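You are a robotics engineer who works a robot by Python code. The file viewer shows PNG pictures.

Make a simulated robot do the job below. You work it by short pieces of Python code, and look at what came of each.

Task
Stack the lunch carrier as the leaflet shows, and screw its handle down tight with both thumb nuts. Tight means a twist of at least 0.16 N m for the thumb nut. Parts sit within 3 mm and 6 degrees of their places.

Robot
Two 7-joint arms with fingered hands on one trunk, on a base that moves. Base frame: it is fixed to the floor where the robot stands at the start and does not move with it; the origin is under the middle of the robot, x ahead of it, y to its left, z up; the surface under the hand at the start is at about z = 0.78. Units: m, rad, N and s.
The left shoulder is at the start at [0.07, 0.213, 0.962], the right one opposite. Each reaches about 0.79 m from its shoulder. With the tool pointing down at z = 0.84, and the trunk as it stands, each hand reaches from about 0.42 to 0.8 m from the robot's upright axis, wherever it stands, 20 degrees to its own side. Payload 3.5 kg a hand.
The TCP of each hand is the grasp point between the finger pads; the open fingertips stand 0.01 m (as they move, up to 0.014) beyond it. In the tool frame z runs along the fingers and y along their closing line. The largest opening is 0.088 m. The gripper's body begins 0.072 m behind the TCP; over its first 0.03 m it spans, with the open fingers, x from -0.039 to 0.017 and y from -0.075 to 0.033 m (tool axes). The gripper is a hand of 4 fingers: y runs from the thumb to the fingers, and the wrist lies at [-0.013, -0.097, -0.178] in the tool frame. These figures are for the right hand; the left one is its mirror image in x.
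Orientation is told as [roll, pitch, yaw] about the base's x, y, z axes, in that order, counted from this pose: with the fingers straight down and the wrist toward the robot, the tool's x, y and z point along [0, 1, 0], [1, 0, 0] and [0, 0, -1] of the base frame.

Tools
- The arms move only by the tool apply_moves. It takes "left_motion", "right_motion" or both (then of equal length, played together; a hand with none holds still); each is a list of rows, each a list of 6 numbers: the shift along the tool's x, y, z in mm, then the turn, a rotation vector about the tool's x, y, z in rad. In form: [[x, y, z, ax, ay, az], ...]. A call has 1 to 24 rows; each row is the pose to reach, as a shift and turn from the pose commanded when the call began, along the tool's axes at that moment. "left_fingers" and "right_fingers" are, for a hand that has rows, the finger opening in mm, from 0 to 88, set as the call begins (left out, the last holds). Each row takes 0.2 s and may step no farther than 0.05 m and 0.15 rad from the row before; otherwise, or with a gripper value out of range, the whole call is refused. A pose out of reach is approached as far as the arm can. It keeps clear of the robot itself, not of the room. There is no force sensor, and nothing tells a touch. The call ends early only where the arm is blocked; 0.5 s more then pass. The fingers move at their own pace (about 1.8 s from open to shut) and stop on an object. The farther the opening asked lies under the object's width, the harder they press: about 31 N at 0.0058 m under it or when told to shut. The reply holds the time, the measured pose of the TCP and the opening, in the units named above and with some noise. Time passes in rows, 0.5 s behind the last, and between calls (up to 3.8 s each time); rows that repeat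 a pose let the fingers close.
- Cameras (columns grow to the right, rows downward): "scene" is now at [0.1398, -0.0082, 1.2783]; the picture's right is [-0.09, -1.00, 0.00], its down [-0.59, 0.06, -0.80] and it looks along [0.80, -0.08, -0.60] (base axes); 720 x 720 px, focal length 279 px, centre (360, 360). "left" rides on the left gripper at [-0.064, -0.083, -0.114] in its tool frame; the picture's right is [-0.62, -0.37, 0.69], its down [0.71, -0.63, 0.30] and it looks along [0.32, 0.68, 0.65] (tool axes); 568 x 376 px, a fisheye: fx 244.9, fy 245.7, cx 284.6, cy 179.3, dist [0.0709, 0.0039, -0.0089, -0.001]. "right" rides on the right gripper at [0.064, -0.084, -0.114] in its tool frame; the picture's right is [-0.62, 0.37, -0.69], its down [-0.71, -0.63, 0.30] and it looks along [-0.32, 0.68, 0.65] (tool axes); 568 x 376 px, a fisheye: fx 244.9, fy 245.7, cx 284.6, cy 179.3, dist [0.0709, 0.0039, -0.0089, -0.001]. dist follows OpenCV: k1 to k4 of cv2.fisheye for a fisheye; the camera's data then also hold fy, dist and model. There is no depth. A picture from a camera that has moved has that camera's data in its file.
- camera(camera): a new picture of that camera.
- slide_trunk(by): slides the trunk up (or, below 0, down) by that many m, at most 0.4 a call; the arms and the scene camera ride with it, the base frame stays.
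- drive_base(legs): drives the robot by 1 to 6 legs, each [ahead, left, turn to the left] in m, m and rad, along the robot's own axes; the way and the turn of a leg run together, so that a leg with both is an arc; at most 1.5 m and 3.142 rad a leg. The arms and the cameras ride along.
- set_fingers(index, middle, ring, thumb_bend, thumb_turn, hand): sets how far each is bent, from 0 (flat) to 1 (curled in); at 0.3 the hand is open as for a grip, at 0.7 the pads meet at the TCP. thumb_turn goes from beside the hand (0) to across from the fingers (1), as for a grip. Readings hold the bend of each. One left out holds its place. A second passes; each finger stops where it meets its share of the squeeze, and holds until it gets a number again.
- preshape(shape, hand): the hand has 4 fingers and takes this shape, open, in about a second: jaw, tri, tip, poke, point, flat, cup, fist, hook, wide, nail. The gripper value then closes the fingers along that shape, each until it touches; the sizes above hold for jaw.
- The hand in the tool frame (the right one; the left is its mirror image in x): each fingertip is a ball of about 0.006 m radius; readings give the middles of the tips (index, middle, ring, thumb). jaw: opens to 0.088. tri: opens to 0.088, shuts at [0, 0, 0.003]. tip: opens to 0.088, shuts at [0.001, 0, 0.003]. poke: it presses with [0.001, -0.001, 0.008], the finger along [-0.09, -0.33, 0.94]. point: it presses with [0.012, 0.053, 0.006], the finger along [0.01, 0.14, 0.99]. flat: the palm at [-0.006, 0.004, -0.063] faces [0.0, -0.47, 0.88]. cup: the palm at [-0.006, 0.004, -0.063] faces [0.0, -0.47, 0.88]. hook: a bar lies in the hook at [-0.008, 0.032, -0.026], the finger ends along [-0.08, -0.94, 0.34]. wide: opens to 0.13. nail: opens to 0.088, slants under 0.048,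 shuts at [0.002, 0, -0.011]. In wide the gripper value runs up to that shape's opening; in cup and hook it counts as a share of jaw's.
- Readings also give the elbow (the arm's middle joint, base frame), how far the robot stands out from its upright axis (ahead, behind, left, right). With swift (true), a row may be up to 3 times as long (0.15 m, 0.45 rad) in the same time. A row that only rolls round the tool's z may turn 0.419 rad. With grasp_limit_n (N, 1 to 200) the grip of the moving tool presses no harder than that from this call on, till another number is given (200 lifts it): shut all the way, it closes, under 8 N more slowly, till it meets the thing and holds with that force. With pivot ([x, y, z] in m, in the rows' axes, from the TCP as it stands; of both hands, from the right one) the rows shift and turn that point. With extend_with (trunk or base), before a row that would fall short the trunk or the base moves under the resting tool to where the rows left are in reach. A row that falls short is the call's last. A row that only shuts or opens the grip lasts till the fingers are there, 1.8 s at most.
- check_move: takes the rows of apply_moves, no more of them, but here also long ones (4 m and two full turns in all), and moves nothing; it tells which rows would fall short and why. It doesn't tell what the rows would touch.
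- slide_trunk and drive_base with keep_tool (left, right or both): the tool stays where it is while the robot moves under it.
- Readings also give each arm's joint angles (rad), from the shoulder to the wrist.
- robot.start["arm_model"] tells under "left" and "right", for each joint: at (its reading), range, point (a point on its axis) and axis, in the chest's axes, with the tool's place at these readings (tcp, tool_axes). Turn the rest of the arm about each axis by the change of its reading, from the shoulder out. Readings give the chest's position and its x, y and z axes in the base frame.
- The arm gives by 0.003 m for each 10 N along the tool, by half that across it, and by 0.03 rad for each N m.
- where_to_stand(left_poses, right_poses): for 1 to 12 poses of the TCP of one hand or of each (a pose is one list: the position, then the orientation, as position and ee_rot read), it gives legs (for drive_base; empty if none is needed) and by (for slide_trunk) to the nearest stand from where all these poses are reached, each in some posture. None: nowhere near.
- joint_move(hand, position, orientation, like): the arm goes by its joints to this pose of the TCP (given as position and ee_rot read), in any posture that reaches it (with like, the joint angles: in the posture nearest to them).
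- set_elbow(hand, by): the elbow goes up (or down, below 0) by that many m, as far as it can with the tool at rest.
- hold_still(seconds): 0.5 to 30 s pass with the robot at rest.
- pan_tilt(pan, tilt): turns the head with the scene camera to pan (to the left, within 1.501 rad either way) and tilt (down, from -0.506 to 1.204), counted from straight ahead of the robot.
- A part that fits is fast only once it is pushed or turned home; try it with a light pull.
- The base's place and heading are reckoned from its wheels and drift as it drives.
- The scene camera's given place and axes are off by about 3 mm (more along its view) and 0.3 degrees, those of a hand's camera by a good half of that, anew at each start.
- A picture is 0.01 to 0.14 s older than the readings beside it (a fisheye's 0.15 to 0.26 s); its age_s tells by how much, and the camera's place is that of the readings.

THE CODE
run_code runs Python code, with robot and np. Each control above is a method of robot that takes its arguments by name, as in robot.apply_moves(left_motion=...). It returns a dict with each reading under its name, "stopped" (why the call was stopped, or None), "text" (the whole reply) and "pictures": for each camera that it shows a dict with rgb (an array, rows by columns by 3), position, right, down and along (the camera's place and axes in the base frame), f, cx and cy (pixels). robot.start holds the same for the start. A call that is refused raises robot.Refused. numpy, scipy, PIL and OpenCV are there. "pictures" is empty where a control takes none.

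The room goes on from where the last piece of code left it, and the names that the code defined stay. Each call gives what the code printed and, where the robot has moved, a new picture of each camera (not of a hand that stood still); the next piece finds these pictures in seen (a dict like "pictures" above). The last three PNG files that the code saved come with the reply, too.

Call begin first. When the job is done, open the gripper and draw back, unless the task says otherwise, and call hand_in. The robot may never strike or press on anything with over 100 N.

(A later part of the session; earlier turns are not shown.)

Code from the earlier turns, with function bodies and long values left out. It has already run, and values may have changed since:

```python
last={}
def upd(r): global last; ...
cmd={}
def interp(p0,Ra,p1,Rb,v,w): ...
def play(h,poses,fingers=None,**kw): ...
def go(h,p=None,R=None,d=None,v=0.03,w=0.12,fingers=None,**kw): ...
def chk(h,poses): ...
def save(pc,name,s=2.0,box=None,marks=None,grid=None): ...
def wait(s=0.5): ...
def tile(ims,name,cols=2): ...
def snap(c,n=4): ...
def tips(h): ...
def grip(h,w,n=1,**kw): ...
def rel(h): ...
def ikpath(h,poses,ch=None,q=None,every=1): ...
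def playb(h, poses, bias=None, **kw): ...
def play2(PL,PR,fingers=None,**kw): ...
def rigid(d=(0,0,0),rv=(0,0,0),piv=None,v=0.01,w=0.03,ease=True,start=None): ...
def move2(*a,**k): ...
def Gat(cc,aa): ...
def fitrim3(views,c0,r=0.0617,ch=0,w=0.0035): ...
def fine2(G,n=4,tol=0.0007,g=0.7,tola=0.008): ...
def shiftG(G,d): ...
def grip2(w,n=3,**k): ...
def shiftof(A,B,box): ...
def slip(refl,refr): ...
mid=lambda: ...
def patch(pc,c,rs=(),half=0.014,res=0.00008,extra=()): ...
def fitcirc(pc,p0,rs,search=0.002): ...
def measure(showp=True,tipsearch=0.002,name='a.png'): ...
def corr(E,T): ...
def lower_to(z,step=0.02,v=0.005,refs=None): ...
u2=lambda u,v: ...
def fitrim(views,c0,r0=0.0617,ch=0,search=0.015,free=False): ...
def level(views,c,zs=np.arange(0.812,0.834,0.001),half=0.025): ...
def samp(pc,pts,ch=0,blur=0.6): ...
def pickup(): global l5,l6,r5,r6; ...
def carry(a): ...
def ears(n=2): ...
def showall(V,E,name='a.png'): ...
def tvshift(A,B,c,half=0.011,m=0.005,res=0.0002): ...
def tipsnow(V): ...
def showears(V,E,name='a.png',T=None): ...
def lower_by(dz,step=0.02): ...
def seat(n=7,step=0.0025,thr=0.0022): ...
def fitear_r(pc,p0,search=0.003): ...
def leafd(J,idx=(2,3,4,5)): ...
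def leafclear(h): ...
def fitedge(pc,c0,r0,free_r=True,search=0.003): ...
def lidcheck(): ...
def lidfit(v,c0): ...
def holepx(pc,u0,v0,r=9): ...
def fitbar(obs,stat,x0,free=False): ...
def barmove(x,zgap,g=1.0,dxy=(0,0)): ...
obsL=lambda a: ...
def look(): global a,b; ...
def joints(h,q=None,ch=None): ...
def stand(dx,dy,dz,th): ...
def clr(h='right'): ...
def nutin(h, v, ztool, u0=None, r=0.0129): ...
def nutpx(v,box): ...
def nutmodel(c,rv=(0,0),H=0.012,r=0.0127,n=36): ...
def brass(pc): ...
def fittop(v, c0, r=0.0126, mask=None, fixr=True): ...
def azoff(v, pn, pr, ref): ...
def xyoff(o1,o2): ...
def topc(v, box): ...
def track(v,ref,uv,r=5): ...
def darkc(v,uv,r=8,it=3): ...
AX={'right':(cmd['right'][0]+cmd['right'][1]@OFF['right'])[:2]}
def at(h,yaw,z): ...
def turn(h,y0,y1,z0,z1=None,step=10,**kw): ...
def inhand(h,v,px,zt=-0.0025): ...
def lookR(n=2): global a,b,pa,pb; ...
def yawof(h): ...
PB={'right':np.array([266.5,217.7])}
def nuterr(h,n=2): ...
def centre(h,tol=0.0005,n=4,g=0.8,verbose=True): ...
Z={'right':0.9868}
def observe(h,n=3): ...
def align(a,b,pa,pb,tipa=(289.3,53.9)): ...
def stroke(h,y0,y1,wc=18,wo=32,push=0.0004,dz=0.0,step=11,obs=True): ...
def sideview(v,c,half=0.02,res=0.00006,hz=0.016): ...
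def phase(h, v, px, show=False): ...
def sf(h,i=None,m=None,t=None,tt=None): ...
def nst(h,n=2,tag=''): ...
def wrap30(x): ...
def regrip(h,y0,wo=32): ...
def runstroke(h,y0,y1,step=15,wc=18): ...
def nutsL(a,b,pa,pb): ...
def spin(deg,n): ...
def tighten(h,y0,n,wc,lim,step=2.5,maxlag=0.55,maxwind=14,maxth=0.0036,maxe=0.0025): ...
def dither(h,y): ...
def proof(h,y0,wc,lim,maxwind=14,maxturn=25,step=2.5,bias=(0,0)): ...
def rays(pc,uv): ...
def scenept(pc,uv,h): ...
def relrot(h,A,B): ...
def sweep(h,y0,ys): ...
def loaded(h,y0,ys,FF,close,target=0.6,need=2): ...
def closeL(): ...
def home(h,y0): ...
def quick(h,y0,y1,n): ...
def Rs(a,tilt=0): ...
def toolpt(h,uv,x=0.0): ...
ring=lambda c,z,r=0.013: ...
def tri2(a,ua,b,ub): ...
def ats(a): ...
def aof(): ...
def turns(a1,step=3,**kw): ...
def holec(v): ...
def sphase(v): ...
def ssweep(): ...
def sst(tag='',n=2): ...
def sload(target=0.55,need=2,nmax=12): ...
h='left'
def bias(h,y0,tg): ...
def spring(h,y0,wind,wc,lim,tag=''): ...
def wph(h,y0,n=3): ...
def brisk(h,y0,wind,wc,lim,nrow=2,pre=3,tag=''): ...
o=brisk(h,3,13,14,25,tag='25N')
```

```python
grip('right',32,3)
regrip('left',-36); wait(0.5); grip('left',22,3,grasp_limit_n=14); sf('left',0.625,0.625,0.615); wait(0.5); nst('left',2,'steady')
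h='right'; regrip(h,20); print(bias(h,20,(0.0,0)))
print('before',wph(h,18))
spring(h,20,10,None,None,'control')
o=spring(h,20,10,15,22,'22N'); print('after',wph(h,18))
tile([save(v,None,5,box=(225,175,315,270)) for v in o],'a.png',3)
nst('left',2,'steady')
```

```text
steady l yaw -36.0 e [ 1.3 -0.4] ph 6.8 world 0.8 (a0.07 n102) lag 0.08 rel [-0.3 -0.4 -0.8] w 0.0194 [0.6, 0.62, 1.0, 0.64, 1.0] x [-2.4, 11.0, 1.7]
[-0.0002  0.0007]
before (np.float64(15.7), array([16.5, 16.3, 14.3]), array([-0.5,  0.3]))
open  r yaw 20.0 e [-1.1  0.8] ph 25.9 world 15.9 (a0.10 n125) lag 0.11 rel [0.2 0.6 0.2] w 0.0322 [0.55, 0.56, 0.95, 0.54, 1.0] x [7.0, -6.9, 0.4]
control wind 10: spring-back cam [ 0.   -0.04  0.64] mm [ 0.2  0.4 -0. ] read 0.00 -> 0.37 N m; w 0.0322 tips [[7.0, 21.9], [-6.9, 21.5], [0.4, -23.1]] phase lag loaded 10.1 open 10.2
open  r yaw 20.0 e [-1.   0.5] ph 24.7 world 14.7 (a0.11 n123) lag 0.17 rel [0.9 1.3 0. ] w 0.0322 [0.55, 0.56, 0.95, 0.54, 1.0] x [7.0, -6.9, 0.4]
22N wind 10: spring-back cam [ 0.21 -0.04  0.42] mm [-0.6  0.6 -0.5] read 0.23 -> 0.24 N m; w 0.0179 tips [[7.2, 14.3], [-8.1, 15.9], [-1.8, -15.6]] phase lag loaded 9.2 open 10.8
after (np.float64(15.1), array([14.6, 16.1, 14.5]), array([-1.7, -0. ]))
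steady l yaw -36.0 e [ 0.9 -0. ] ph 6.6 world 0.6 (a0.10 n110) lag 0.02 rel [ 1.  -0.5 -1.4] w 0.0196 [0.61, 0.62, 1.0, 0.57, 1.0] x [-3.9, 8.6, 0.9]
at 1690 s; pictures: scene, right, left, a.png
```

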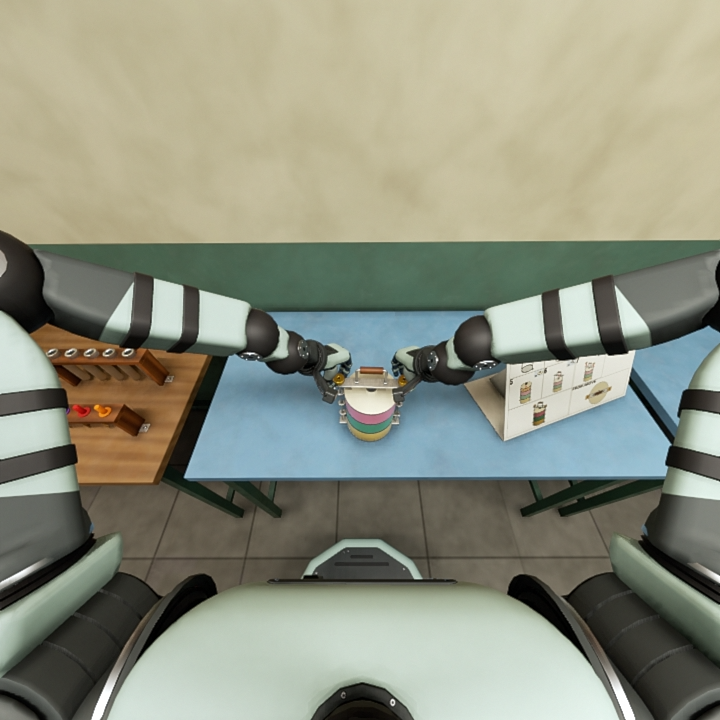

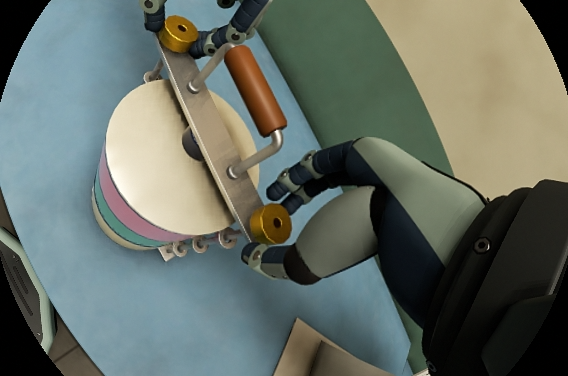

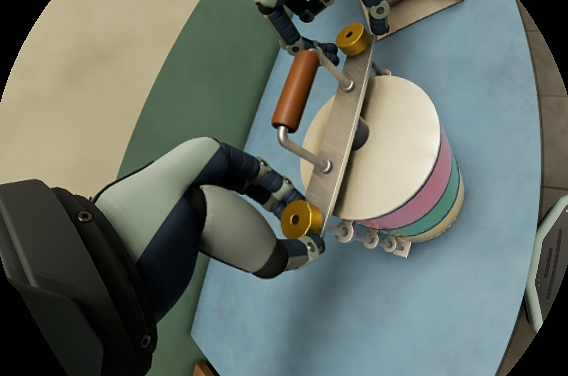

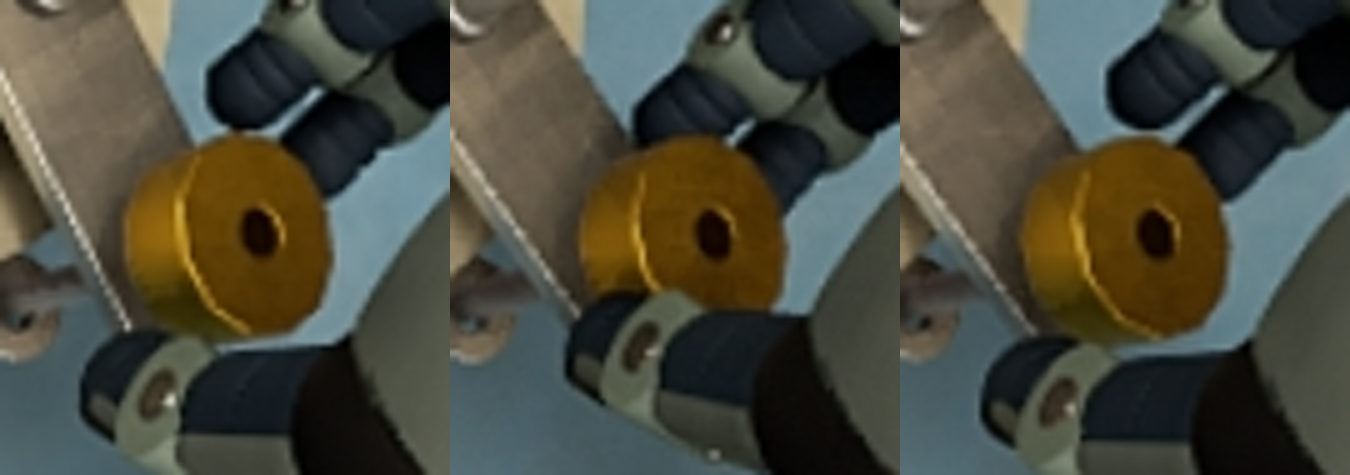

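```python
h='right'; turn(h,yawof(h),15,Z[h]); turn(h,15,15,Z[h],1.0); turn(h,15,15,1.0,1.02)
grip(h,24,3); print(last['right_bend'],(np.array(last['right_fingertips'])[[0,1,3]]*1000).round(1).tolist())
ims=[]
for tt in (1.0,0.95,0.9,0.85,0.8,0.7,1.0):
    sf(h,0.59,0.59,0.585,tt); print(tt,last['right_bend'],last['right_width'],(np.array(last['right_fingertips'])[[0,1,3]]*1000).round(1).tolist()); ims.append(save(snap(h,1),None,3,box=(210,160,350,300)))
grip(h,32,2); tile(ims,'a.png',4)
```

```text
[0.59, 0.59, 0.95, 0.59, 1.0] [[8.2, 17.9, 3.4], [-8.4, 18.1, 2.8], [0.1, -18.2, 1.0]]
1.0 [0.59, 0.59, 0.95, 0.58, 1.0] 0.0229 [[5.4, 17.6, 4.5], [-10.2, 17.5, 3.3], [-0.2, -19.0, 1.6]]
0.95 [0.59, 0.59, 0.95, 0.6, 0.97] 0.0237 [[5.4, 17.6, 4.5], [-10.2, 17.5, 3.3], [5.8, -19.6, 3.2]]
0.9 [0.59, 0.59, 0.95, 0.57, 0.93] 0.0248 [[5.4, 17.6, 4.5], [-10.2, 17.5, 3.3], [10.6, -21.7, 1.7]]
0.85 [0.59, 0.59, 0.95, 0.59, 0.89] 0.0263 [[5.4, 17.6, 4.5], [-10.2, 17.5, 3.3], [16.8, -20.5, 2.3]]
0.8 [0.59, 0.59, 0.95, 0.59, 0.84] 0.0282 [[5.4, 17.6, 4.5], [-10.2, 17.5, 3.3], [23.7, -21.2, 0.8]]
0.7 [0.59, 0.59, 0.95, 0.58, 0.74] 0.034 [[5.4, 17.6, 4.5], [-10.2, 17.5, 3.3], [33.4, -20.9, -1.4]]
1.0 [0.59, 0.59, 0.95, 0.59, 0.99] 0.0237 [[5.4, 17.6, 4.5], [-10.2, 17.5, 3.3], [3.2, -19.5, 3.7]]
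at 1700 s; pictures: scene, right, a.png
```

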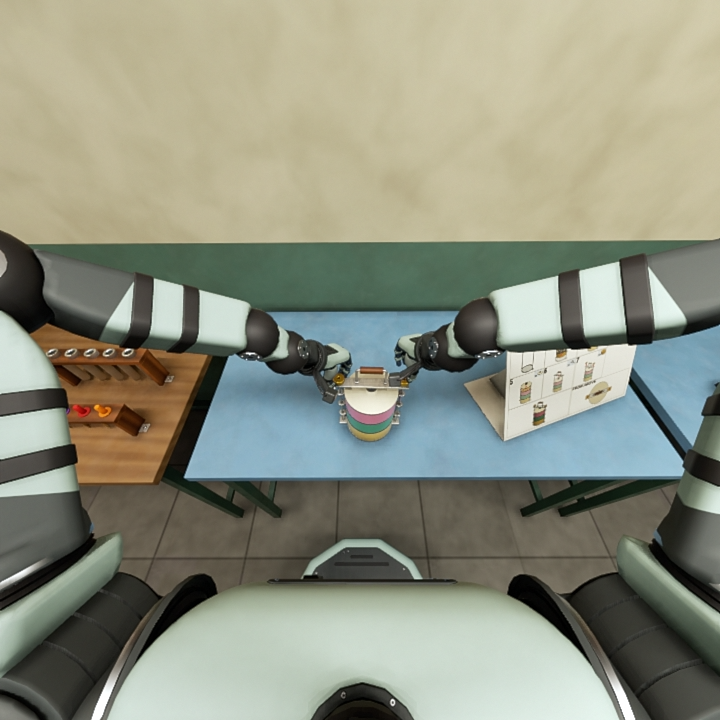

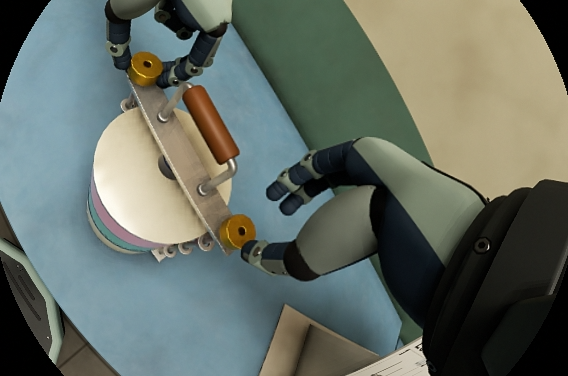

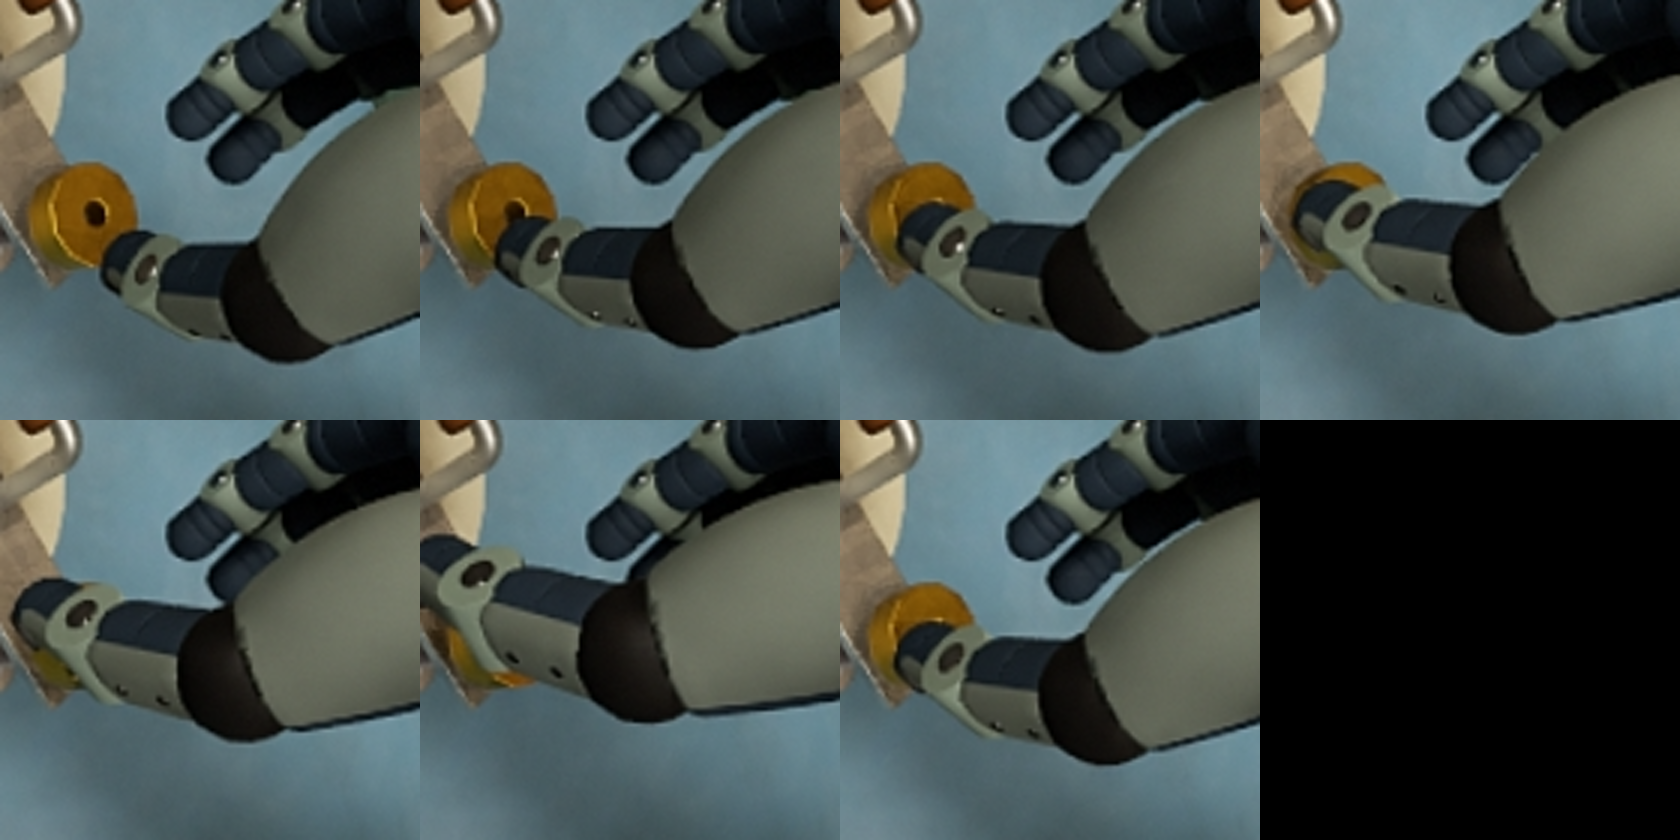

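```python
h='right'; grip(h,34,2,grasp_limit_n=22)
turn(h,15,15,1.02,1.0); turn(h,15,15,1.0,0.99); turn(h,15,15,0.99,Z[h]); wait(0.5)
print(bias(h,15,(-0.0012,0)))
def thumbload(h,bends,tts,target=0.55,maxth=0.004):
    wait(1.0); e0,ph0,r0,v0=nst(h,3,'open '); rec=[]; ims=[v0]
    def meas(tag):
        wait(0.5); e,v=nuterr(h,2); c=relrot(h,v0,v); T=np.array(last[h+'_fingertips'])[[0,1,3]]
        try: ph=wrap30(phase(h,v,PB[h])[0]-ph0)
        except Exception: ph=np.nan
        print('%s give cam %s mm %s read %.2f -> %.2f N m; nut %.1f de %s w %s'%(tag,c[0].round(2),c[1].round(1),rel(h)[1][2]-r0,np.radians(c[0][2])/0.03,ph,((e-e0)*1000).round(1),last[h+'_width']),(T[:,:2]*1000).round(1).tolist())
        ims.append(v); return c[0][2],e,T
    try:
        sf(h,0.59,0.59,0.585,1.0); sf(h,*bends); g,e1,T1=meas('shut')
        for tt in tts:
            sf(h,tt=tt); g,e,T=meas('%.3f'%tt); rec.append(g)
            if g>target: print('enough twist'); break
            if abs(T[2,0]-T1[2,0])>maxth or np.linalg.norm(e-e1)>0.003 or abs(T[:2,1]-T1[:2,1]).max()>0.004: print('grip gives'); break
    finally:
        sf(h,0.55,0.55,0.54,1.0)
    meas('open'); bx=(255,175,345,270) if h=='left' else (225,175,315,270)
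    tile([save(v,None,4,box=bx) for v in ims],'a.png',4)
    return rec
thumbload(h,(0.645,0.645,0.635),(0.98,0.96,0.94,0.92))
nst('left',2,'steady')
```

```text
[-0.0015  0.0005]
open  r yaw 15.0 e [-0.9 -0.1] ph 1.3 world 16.3 (a0.07 n122) lag 0.30 rel [ 1.9 -0.5 -0.8] w 0.0328 [0.54, 0.54, 0.95, 0.55, 1.0] x [7.8, -8.7, -0.7]
shut give cam [-0.25 -0.15 -0.32] mm [-0.4 -1.  -0.2] read -0.40 -> -0.18 N m; nut 0.2 de [-0.5  0.2] w 0.0172 [[4.5, 16.4], [-9.6, 13.7], [0.1, -16.1]]
0.980 give cam [-0.21 -0.13 -0.34] mm [-0.1 -0.3 -0.8] read -0.52 -> -0.20 N m; nut -2.0 de [-1.4  0. ] w 0.0171 [[5.4, 15.4], [-9.6, 13.7], [0.2, -16.5]]
0.960 give cam [-0.17 -0.1  -0.3 ] mm [-1.  -0.6 -0.8] read -0.40 -> -0.17 N m; nut 12.8 de [-3.3 -3.7] w 0.0139 [[4.9, 13.9], [-7.9, 14.1], [8.0, -13.4]]
grip gives
open give cam [-0.39  0.02 -0.42] mm [-0.7 -1.6 -0.6] read -0.35 -> -0.25 N m; nut -1.5 de [0.4 0.3] w 0.0313 [[4.4, 21.7], [-8.9, 23.1], [-0.6, -24.4]]
steady l yaw -36.0 e [0.6 0.2] ph 6.4 world 0.4 (a0.11 n110) lag 0.08 rel [ 1.  -0.5 -1.5] w 0.0196 [0.61, 0.62, 1.0, 0.57, 1.0] x [-3.9, 8.6, 0.3]
at 1717 s; pictures: scene, right, a.png
```

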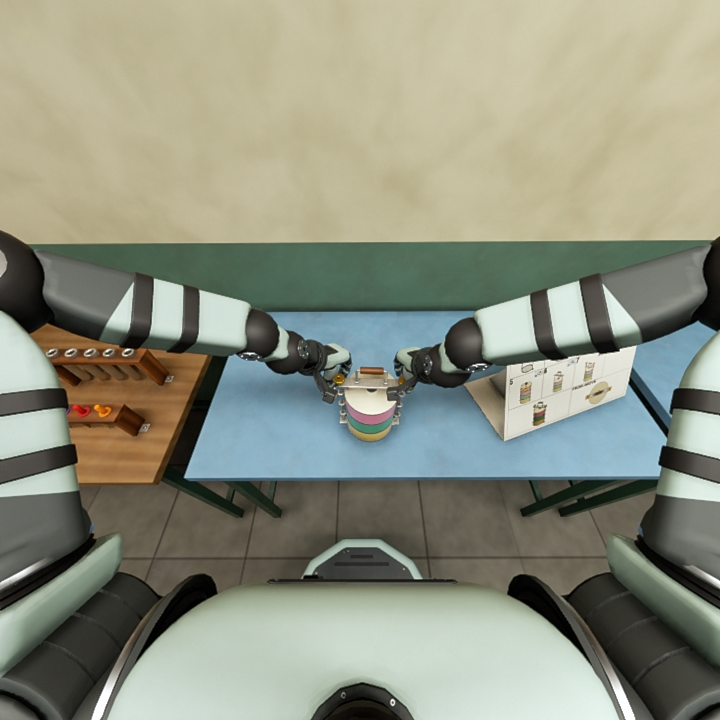

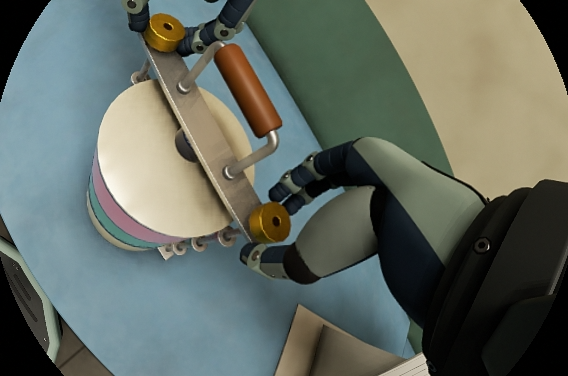

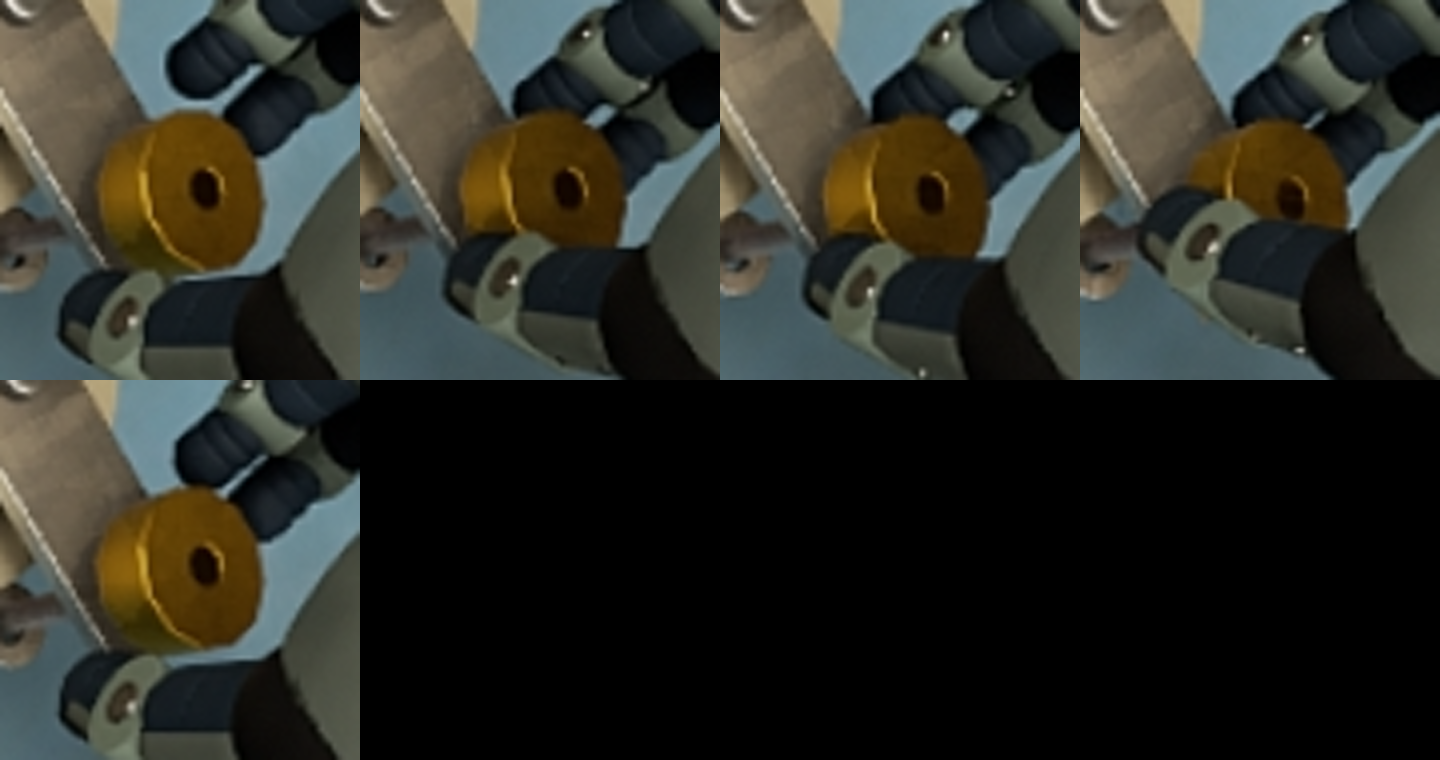

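```python
h='right'; grip(h,32,2,grasp_limit_n=24); print(bias(h,24,(-0.0015,0)))
def trial(h,y0,wind,close,nrow=3,tag=''):
    home(h,y0)
    if close: close()
    T0=np.array(last[h+'_fingertips'])[[0,1,3]]*1000; ra=rel(h)[1][2]
    try:
        play(h,[at(h,y0-wind*i/nrow,Z[h]) for i in range(1,nrow+1)])
        r1=rel(h)[1][2]; T=(np.array(last[h+'_fingertips'])[[0,1,3]]*1000).round(1); w=last[h+'_width']; v1=snap(h,1) if close else None
    finally:
        if close: play(h,[at(h,y0-wind*0.7,Z[h])]*3,fingers=32)
    if close: print('%s wind %.0f: start %.2f lag %.2f; w %s x0 %s tips %s'%(tag,wind,ra,r1,w,T0[:,0].round(1).tolist(),T[:,:2].tolist()))
    return r1,v1,T
def cR(): sf('right',0.59,0.59,0.585,0.985); sf('right',0.65,0.65,0.64)
print('before',wph(h,22))
print('control',[trial(h,24,14,None)[0] for k in range(4)])
r,v,T=trial(h,24,14,cR,tag='pre-offset'); print('after',wph(h,22)); save(v,'a.png',5,box=(215,165,325,280))
nst('left',2,'steady')
```

```text
[-0.0014  0.0006]
before (np.float64(14.5), array([14.4, 13.9, 15.1]), array([-1.,  1.]))
control [np.float64(0.08), np.float64(-0.2), np.float64(-0.14), np.float64(0.2)]
pre-offset wind 14: start 0.18 lag 0.26; w 0.0158 x0 [5.6, -10.1, 1.9] tips [[4.8, 13.3], [-8.8, 14.6], [-3.3, -17.0]]
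after (np.float64(13.0), array([12.5, 13.1, 13.5]), array([-2. , -0.5]))
steady l yaw -36.0 e [ 0.5 -0.1] ph 5.4 world 29.4 (a0.10 n108) lag 0.13 rel [ 0.3 -0.2 -2.3] w 0.0196 [0.61, 0.62, 1.0, 0.57, 1.0] x [-3.9, 8.7, 0.3]
at 1746 s; pictures: scene, right, a.png
```

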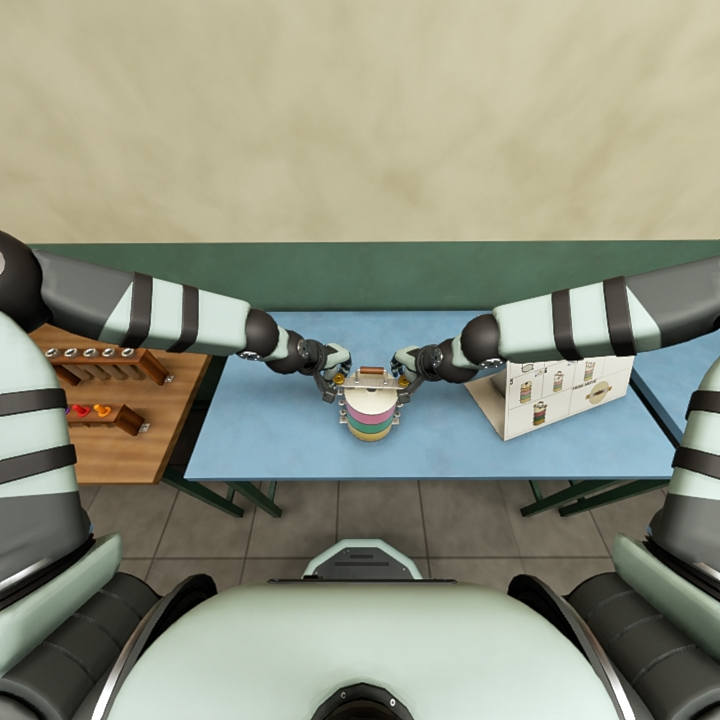

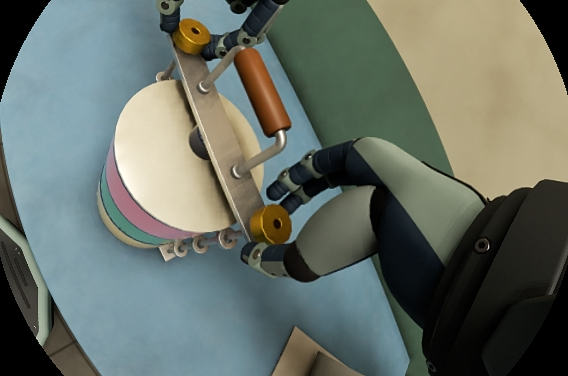

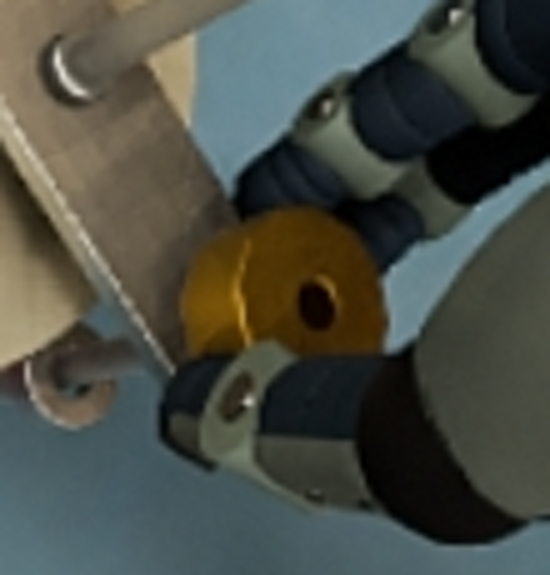

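```python
h='right'; grip(h,32,1,grasp_limit_n=27); print(bias(h,27,(-0.0012,0)))
def cR(): sf('right',0.59,0.59,0.585,0.977); sf('right',0.655,0.655,0.645)
print('before',wph(h,24))
C20=[trial(h,27,20,None,4)[0] for k in range(4)]; print('control',C20)
r,v,T=trial(h,27,20,cR,4,tag='pre-offset'); print('after',wph(h,24)); save(v,'a.png',5,box=(215,165,325,280))
nst('left',3,'steady')
```

```text
[-0.0008 -0.0006]
before (np.float64(13.1), array([12.5, 13.8, 13.1]), array([-1.7,  0.3]))
control [np.float64(0.05), np.float64(-0.01), np.float64(0.11), np.float64(-0.07)]
pre-offset wind 20: start 0.16 lag 0.10; w 0.0162 x0 [4.5, -10.4, 2.9] tips [[6.1, 13.9], [-10.2, 16.1], [-2.9, -15.2]]
after (np.float64(13.4), array([12.7, 13.1, 14.4]), array([-1.4, -0.1]))
steady l yaw -36.0 e [ 0.3 -0.3] ph 5.1 world 29.1 (a0.09 n108) lag 0.02 rel [ 1.2 -0.3 -1.1] w 0.0196 [0.61, 0.62, 1.0, 0.57, 1.0] x [-3.9, 8.7, 0.9]
at 1776 s; pictures: scene, a.png
```

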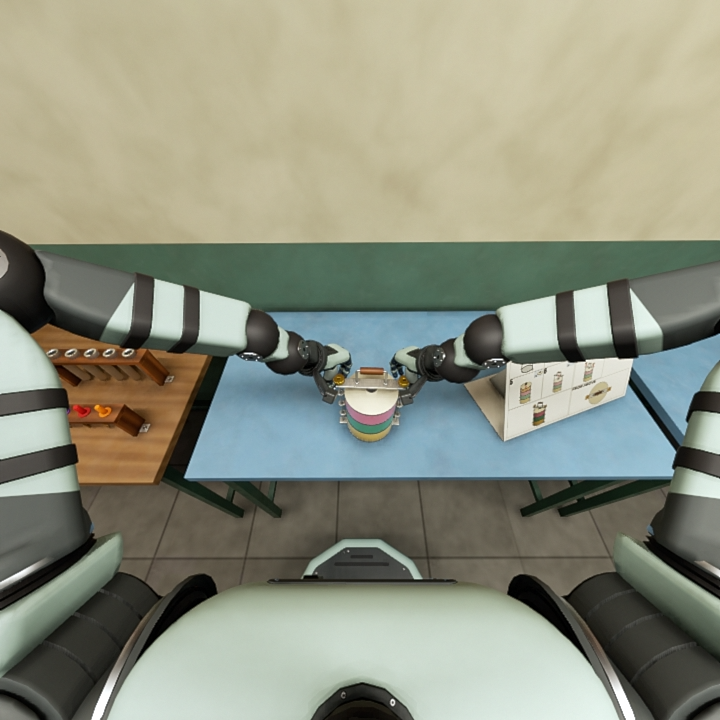

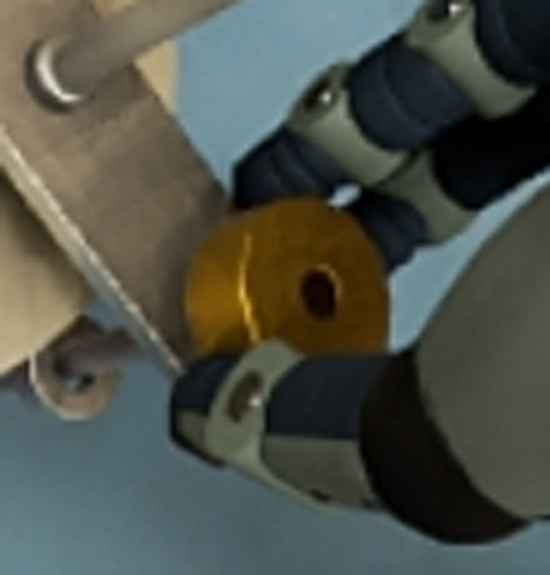

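```python
grip('left',32,3,grasp_limit_n=18); regrip('left',-10); wait(0.5); el=nst('left',3,'open')[0]
regrip('right',34); wait(0.5); er=nst('right',3,'open')[0]
PLn=AX['left']+cmd['left'][1][:2,:2]@el; PRn=AX['right']+cmd['right'][1][:2,:2]@er; print(PLn,PRn,np.degrees(np.arctan2(PRn[0]-PLn[0],PLn[1]-PRn[1])))
h='left'; grip(h,38,2); go(h,d=[0,0,0.07],v=0.015); go(h,d=[0,0.11,0],v=0.03)
ps=interp(*cmd[h],np.array([PLn[0],0.21,1.03]),Rs(-85),0.03,0.11); print(chk(h,ps)[:40]); play(h,ps)
upd(robot.set_fingers(hand='left',index=0.5,middle=0.95,ring=0.95,thumb_bend=0.5,thumb_turn=0.96))
for b in (0.5,0.56,0.6,0.64,0.5):
    sf(h,b,None,b-0.005); print(b,last['left_bend'],(np.array(last['left_fingertips'])*1000).round(1).tolist())
```

```text
open l yaw -10.0 e [0.7 0.3] ph 9.6 world 29.6 (a0.10 n120) lag -0.49 rel [ 0.5  0.  -0.4] w 0.0301 [0.55, 0.56, 0.95, 0.57, 1.0] x [-7.2, 8.1, 0.1]
open r yaw 34.0 e [-0.7  0.2] ph 10.0 world 14.0 (a0.13 n126) lag -0.14 rel [ 0.2 -0.4  0.3] w 0.0332 [0.55, 0.55, 0.95, 0.55, 1.0] x [7.7, -8.4, 0.1]
[0.509 0.101] [ 0.5039 -0.0445] -1.9772594252981972
every row is in reach
left fingertips at
0.5 [0.5, 0.88, 0.95, 0.49, 0.97] [[-4.1, 27.8, 4.1], [7.9, -14.9, -30.2], [20.9, -12.4, -45.9], [-4.9, -30.1, 3.0]]
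0.56 [0.56, 0.94, 0.95, 0.55, 0.97] [[-4.8, 21.0, 4.0], [7.7, -10.4, -39.9], [20.9, -12.4, -45.9], [-4.6, -23.7, 3.2]]
0.6 [0.6, 0.95, 0.95, 0.59, 0.98] [[-4.6, 16.8, 4.0], [7.7, -9.6, -40.5], [20.9, -12.4, -45.9], [-3.4, -19.7, 3.1]]
0.64 [0.64, 0.95, 0.95, 0.63, 0.98] [[-4.4, 11.5, 3.7], [7.7, -9.6, -40.5], [20.9, -12.4, -45.9], [-5.5, -15.7, 3.6]]
0.5 [0.5, 0.95, 0.95, 0.49, 0.97] [[-4.7, 27.1, 3.9], [7.7, -9.6, -40.5], [20.9, -12.4, -45.9], [-4.5, -31.1, 3.1]]
at 1797 s; pictures: scene, right, left
```

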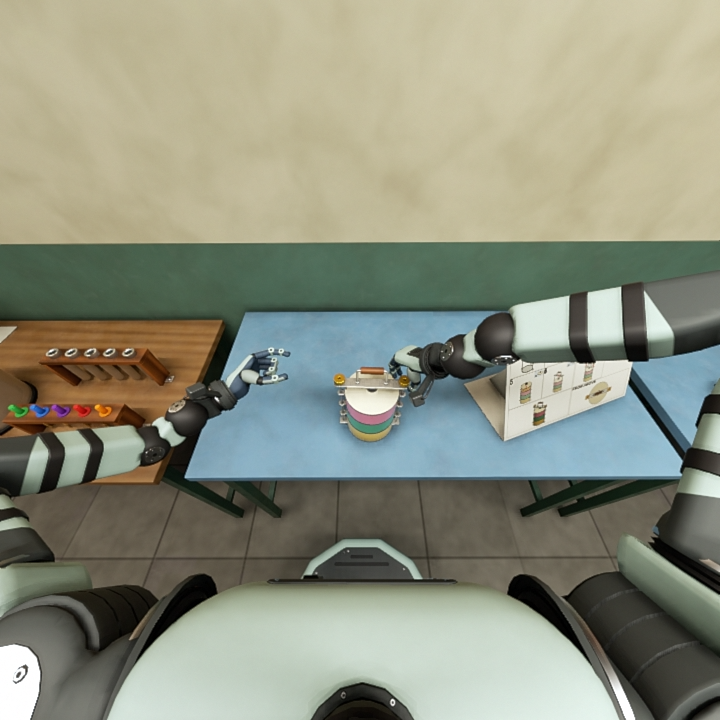

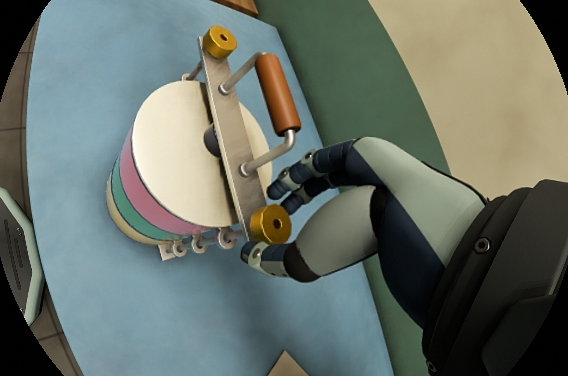

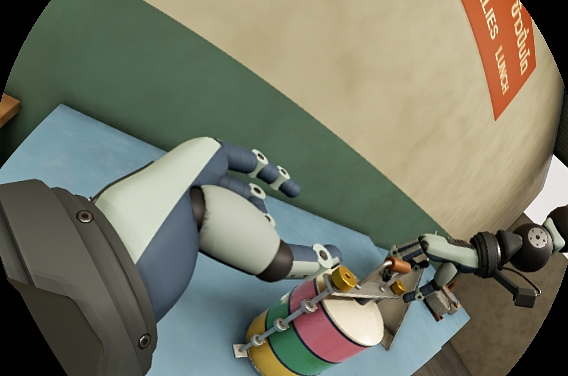

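```python
upd(robot.set_fingers(hand='left',index=0.5,middle=1.0,ring=1.0,thumb_bend=0.51)); print(last['left_bend'],(np.array(last['left_fingertips'])*1000).round(1).tolist())
PV=np.array([0.5085,0.100,0.9745]); A0=-83
go(h,p=ats(A0)[0]-0.09*Rs(A0)[:,2],R=Rs(A0),v=0.02); go(h,p=ats(A0)[0]-0.02*Rs(A0)[:,2],v=0.012); wait(1.0)
V1=snap('left',3); vr1=snap('right',3); NL=np.array([0.509,0.101,0.981])
a=save(V1,None,6,box=(240,150,380,290),marks=[ring(NL,0.987),tips('left')[[0,3]]],grid=20)
b=save(vr1,None,6,box=(160,0,300,110),marks=[ring(NL,0.987),tips('left')[[0,3]]],grid=20)
tile([a,b],'a.png',2); print(rel(h))
```

```text
[0.5, 1.0, 1.0, 0.52, 0.97] [[-6.2, 28.4, 4.5], [8.0, -5.8, -47.8], [20.9, -8.2, -52.3], [-4.4, -28.0, 2.9]]
(array([ 0.8, -0.4, -2. ]), array([-0.45, -0.17, -0.35]))
at 1803 s; pictures: scene, left, a.png
```

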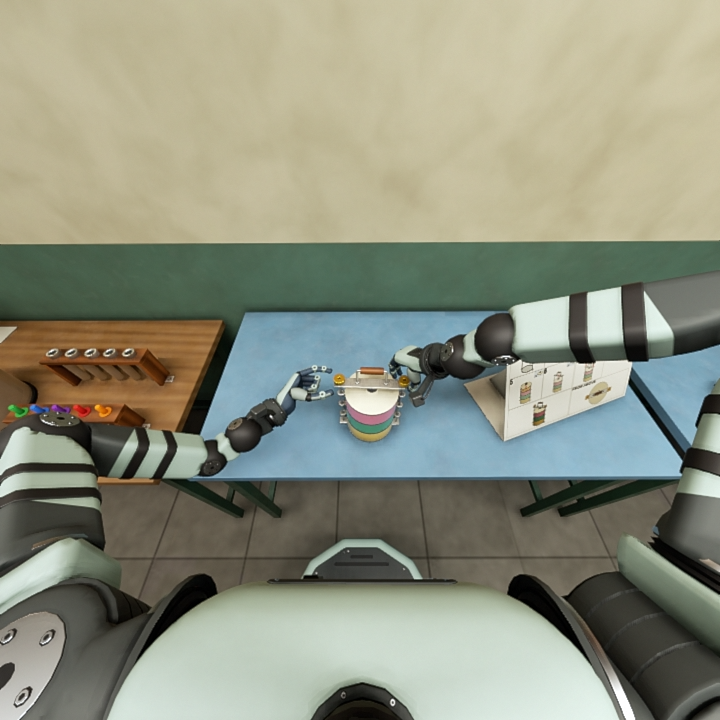

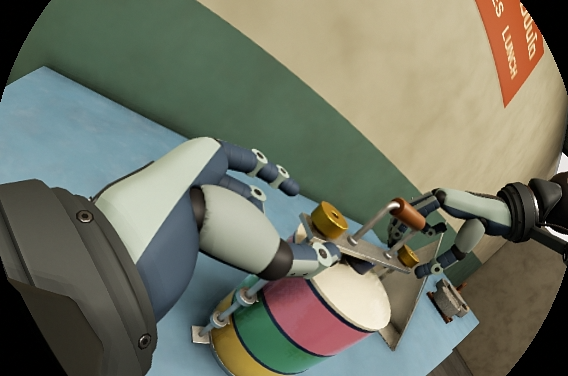

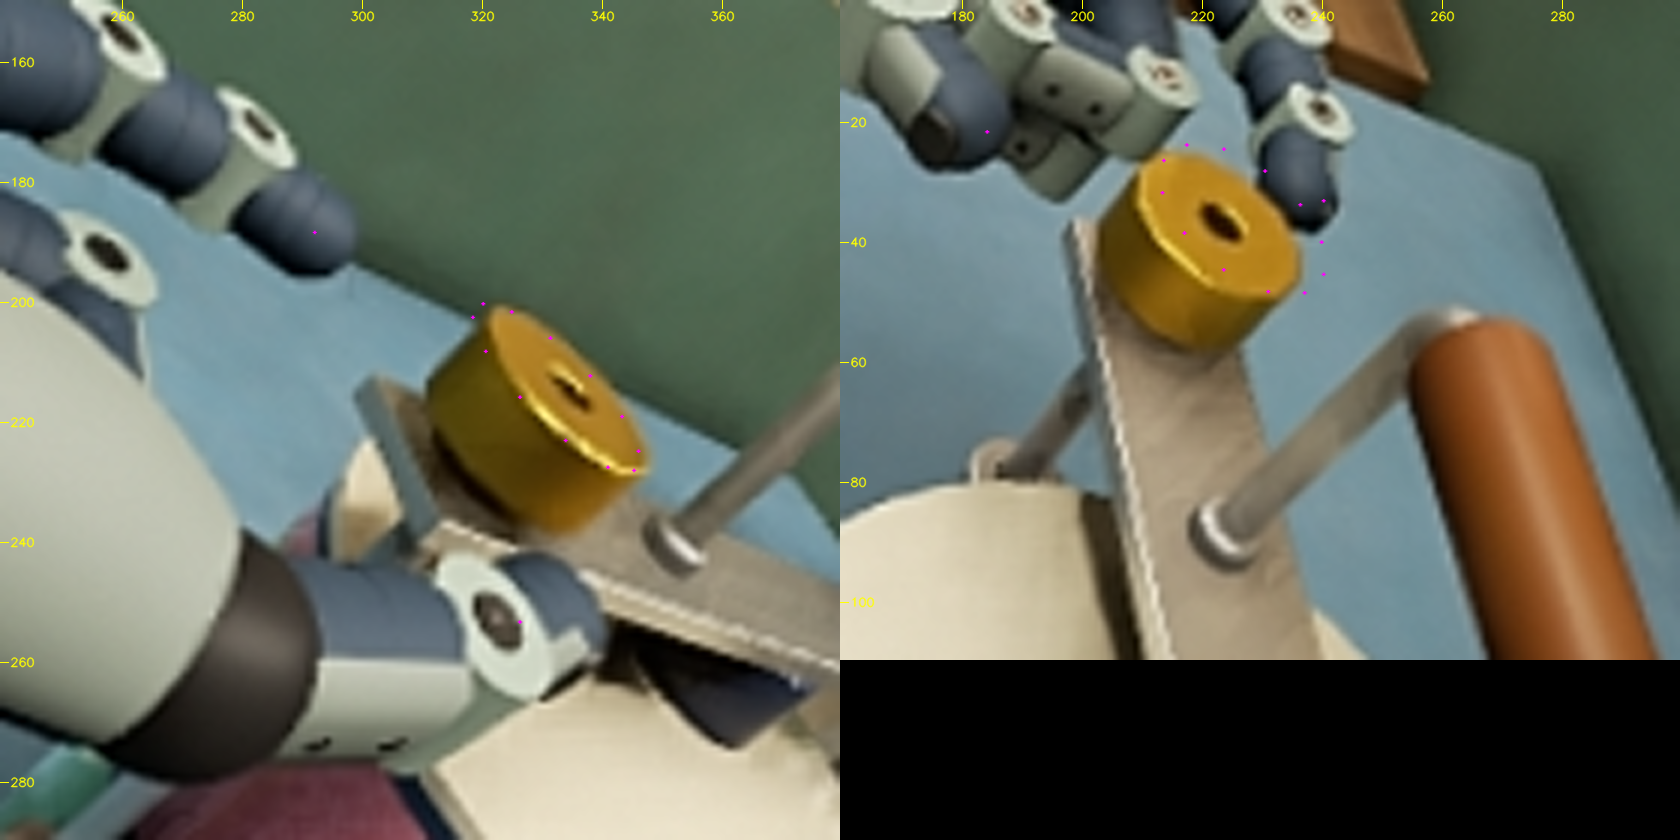

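```python
H,e=tri2(V1,(334.8,214.3),vr1,(223.2,36.6)); I,e2=tri2(V1,(290.8,187.8),vr1,(236.2,31.5)); T,e3=tri2(V1,(331.5,251.5),vr1,(179.3,19.5))
print((H*1000).round(1),e,(I*1000).round(1),e2,(T*1000).round(1),e3); print((tips('left')[[0,3]]*1000).round(1)); print(cmd['left'][0])
print('nut - mid tips',((H-(I+T)/2)*1000).round(1),'planned step',(20*Rs(A0)[:,2]).round(1))
```

```text
[506.7 100.4 987. ] 2.1367493216032125 [533.  123.6 978.4] 1.7077341033482383 [475.9 116.3 979.1] 3.518595961396227
[[535.2 121.3 978.8]
 [479.  116.4 976.9]]
[0.5057 0.1228 0.9745]
nut - mid tips [  2.3 -19.5   8.2] planned step [  2.4 -19.9   0. ]
at 1803 s; pictures: none, as the robot has not moved
```

```python
PV[2]=0.9752; go(h,*ats(A0),v=0.006); AX['left']=PV[:2].copy(); Z['left']=0.9828
grip('right',28,2,grasp_limit_n=14); sf('right',0.59,0.59,0.585); sf('right',0.615,0.615,0.605); wait(0.5); nst('right',2,'steady')
AS=A0-2.0*np.arange(1,11)
S1=ssweep(); S2=ssweep(); S3=ssweep()
print(np.round([[S[k][0] for k in range(len(AS))] for S in (S1,S2,S3)],2))
print(np.round([[relrot('left',S1[k][1],S[k][1])[0][2] for k in range(len(AS))] for S in (S2,S3)],2))
turns(A0+3,5); turns(A0); wait(0.5); va=snap('left',3)
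save(va,'a.png',7,box=(255,160,365,275),grid=20)
```

```text
steady r yaw 34.0 e [-1.6 -0.5] ph 7.9 world 11.9 (a0.06 n95) lag 0.03 rel [ 1.3 -0.1 -0.5] w 0.0192 [0.61, 0.61, 0.95, 0.58, 1.0] x [4.7, -9.6, -0.7]
[[-0.24 -0.31 -0.26 -0.15 -0.21 -0.16 -0.22 -0.17 -0.12 -0.18]
 [-0.13 -0.13 -0.08 -0.03 -0.21 -0.21 -0.16 -0.11 -0.12 -0.12]
 [-0.24 -0.19 -0.2  -0.2  -0.15 -0.21 -0.11 -0.22 -0.12 -0.12]]
[[ 0.    0.07  0.16  0.02  0.07  0.02 -0.08 -0.03 -0.11 -0.09]
 [ 0.06  0.07  0.22 -0.02 -0.01  0.03  0.06  0.07 -0.02  0.18]]
at 1848 s; pictures: scene, right, left, a.png
```

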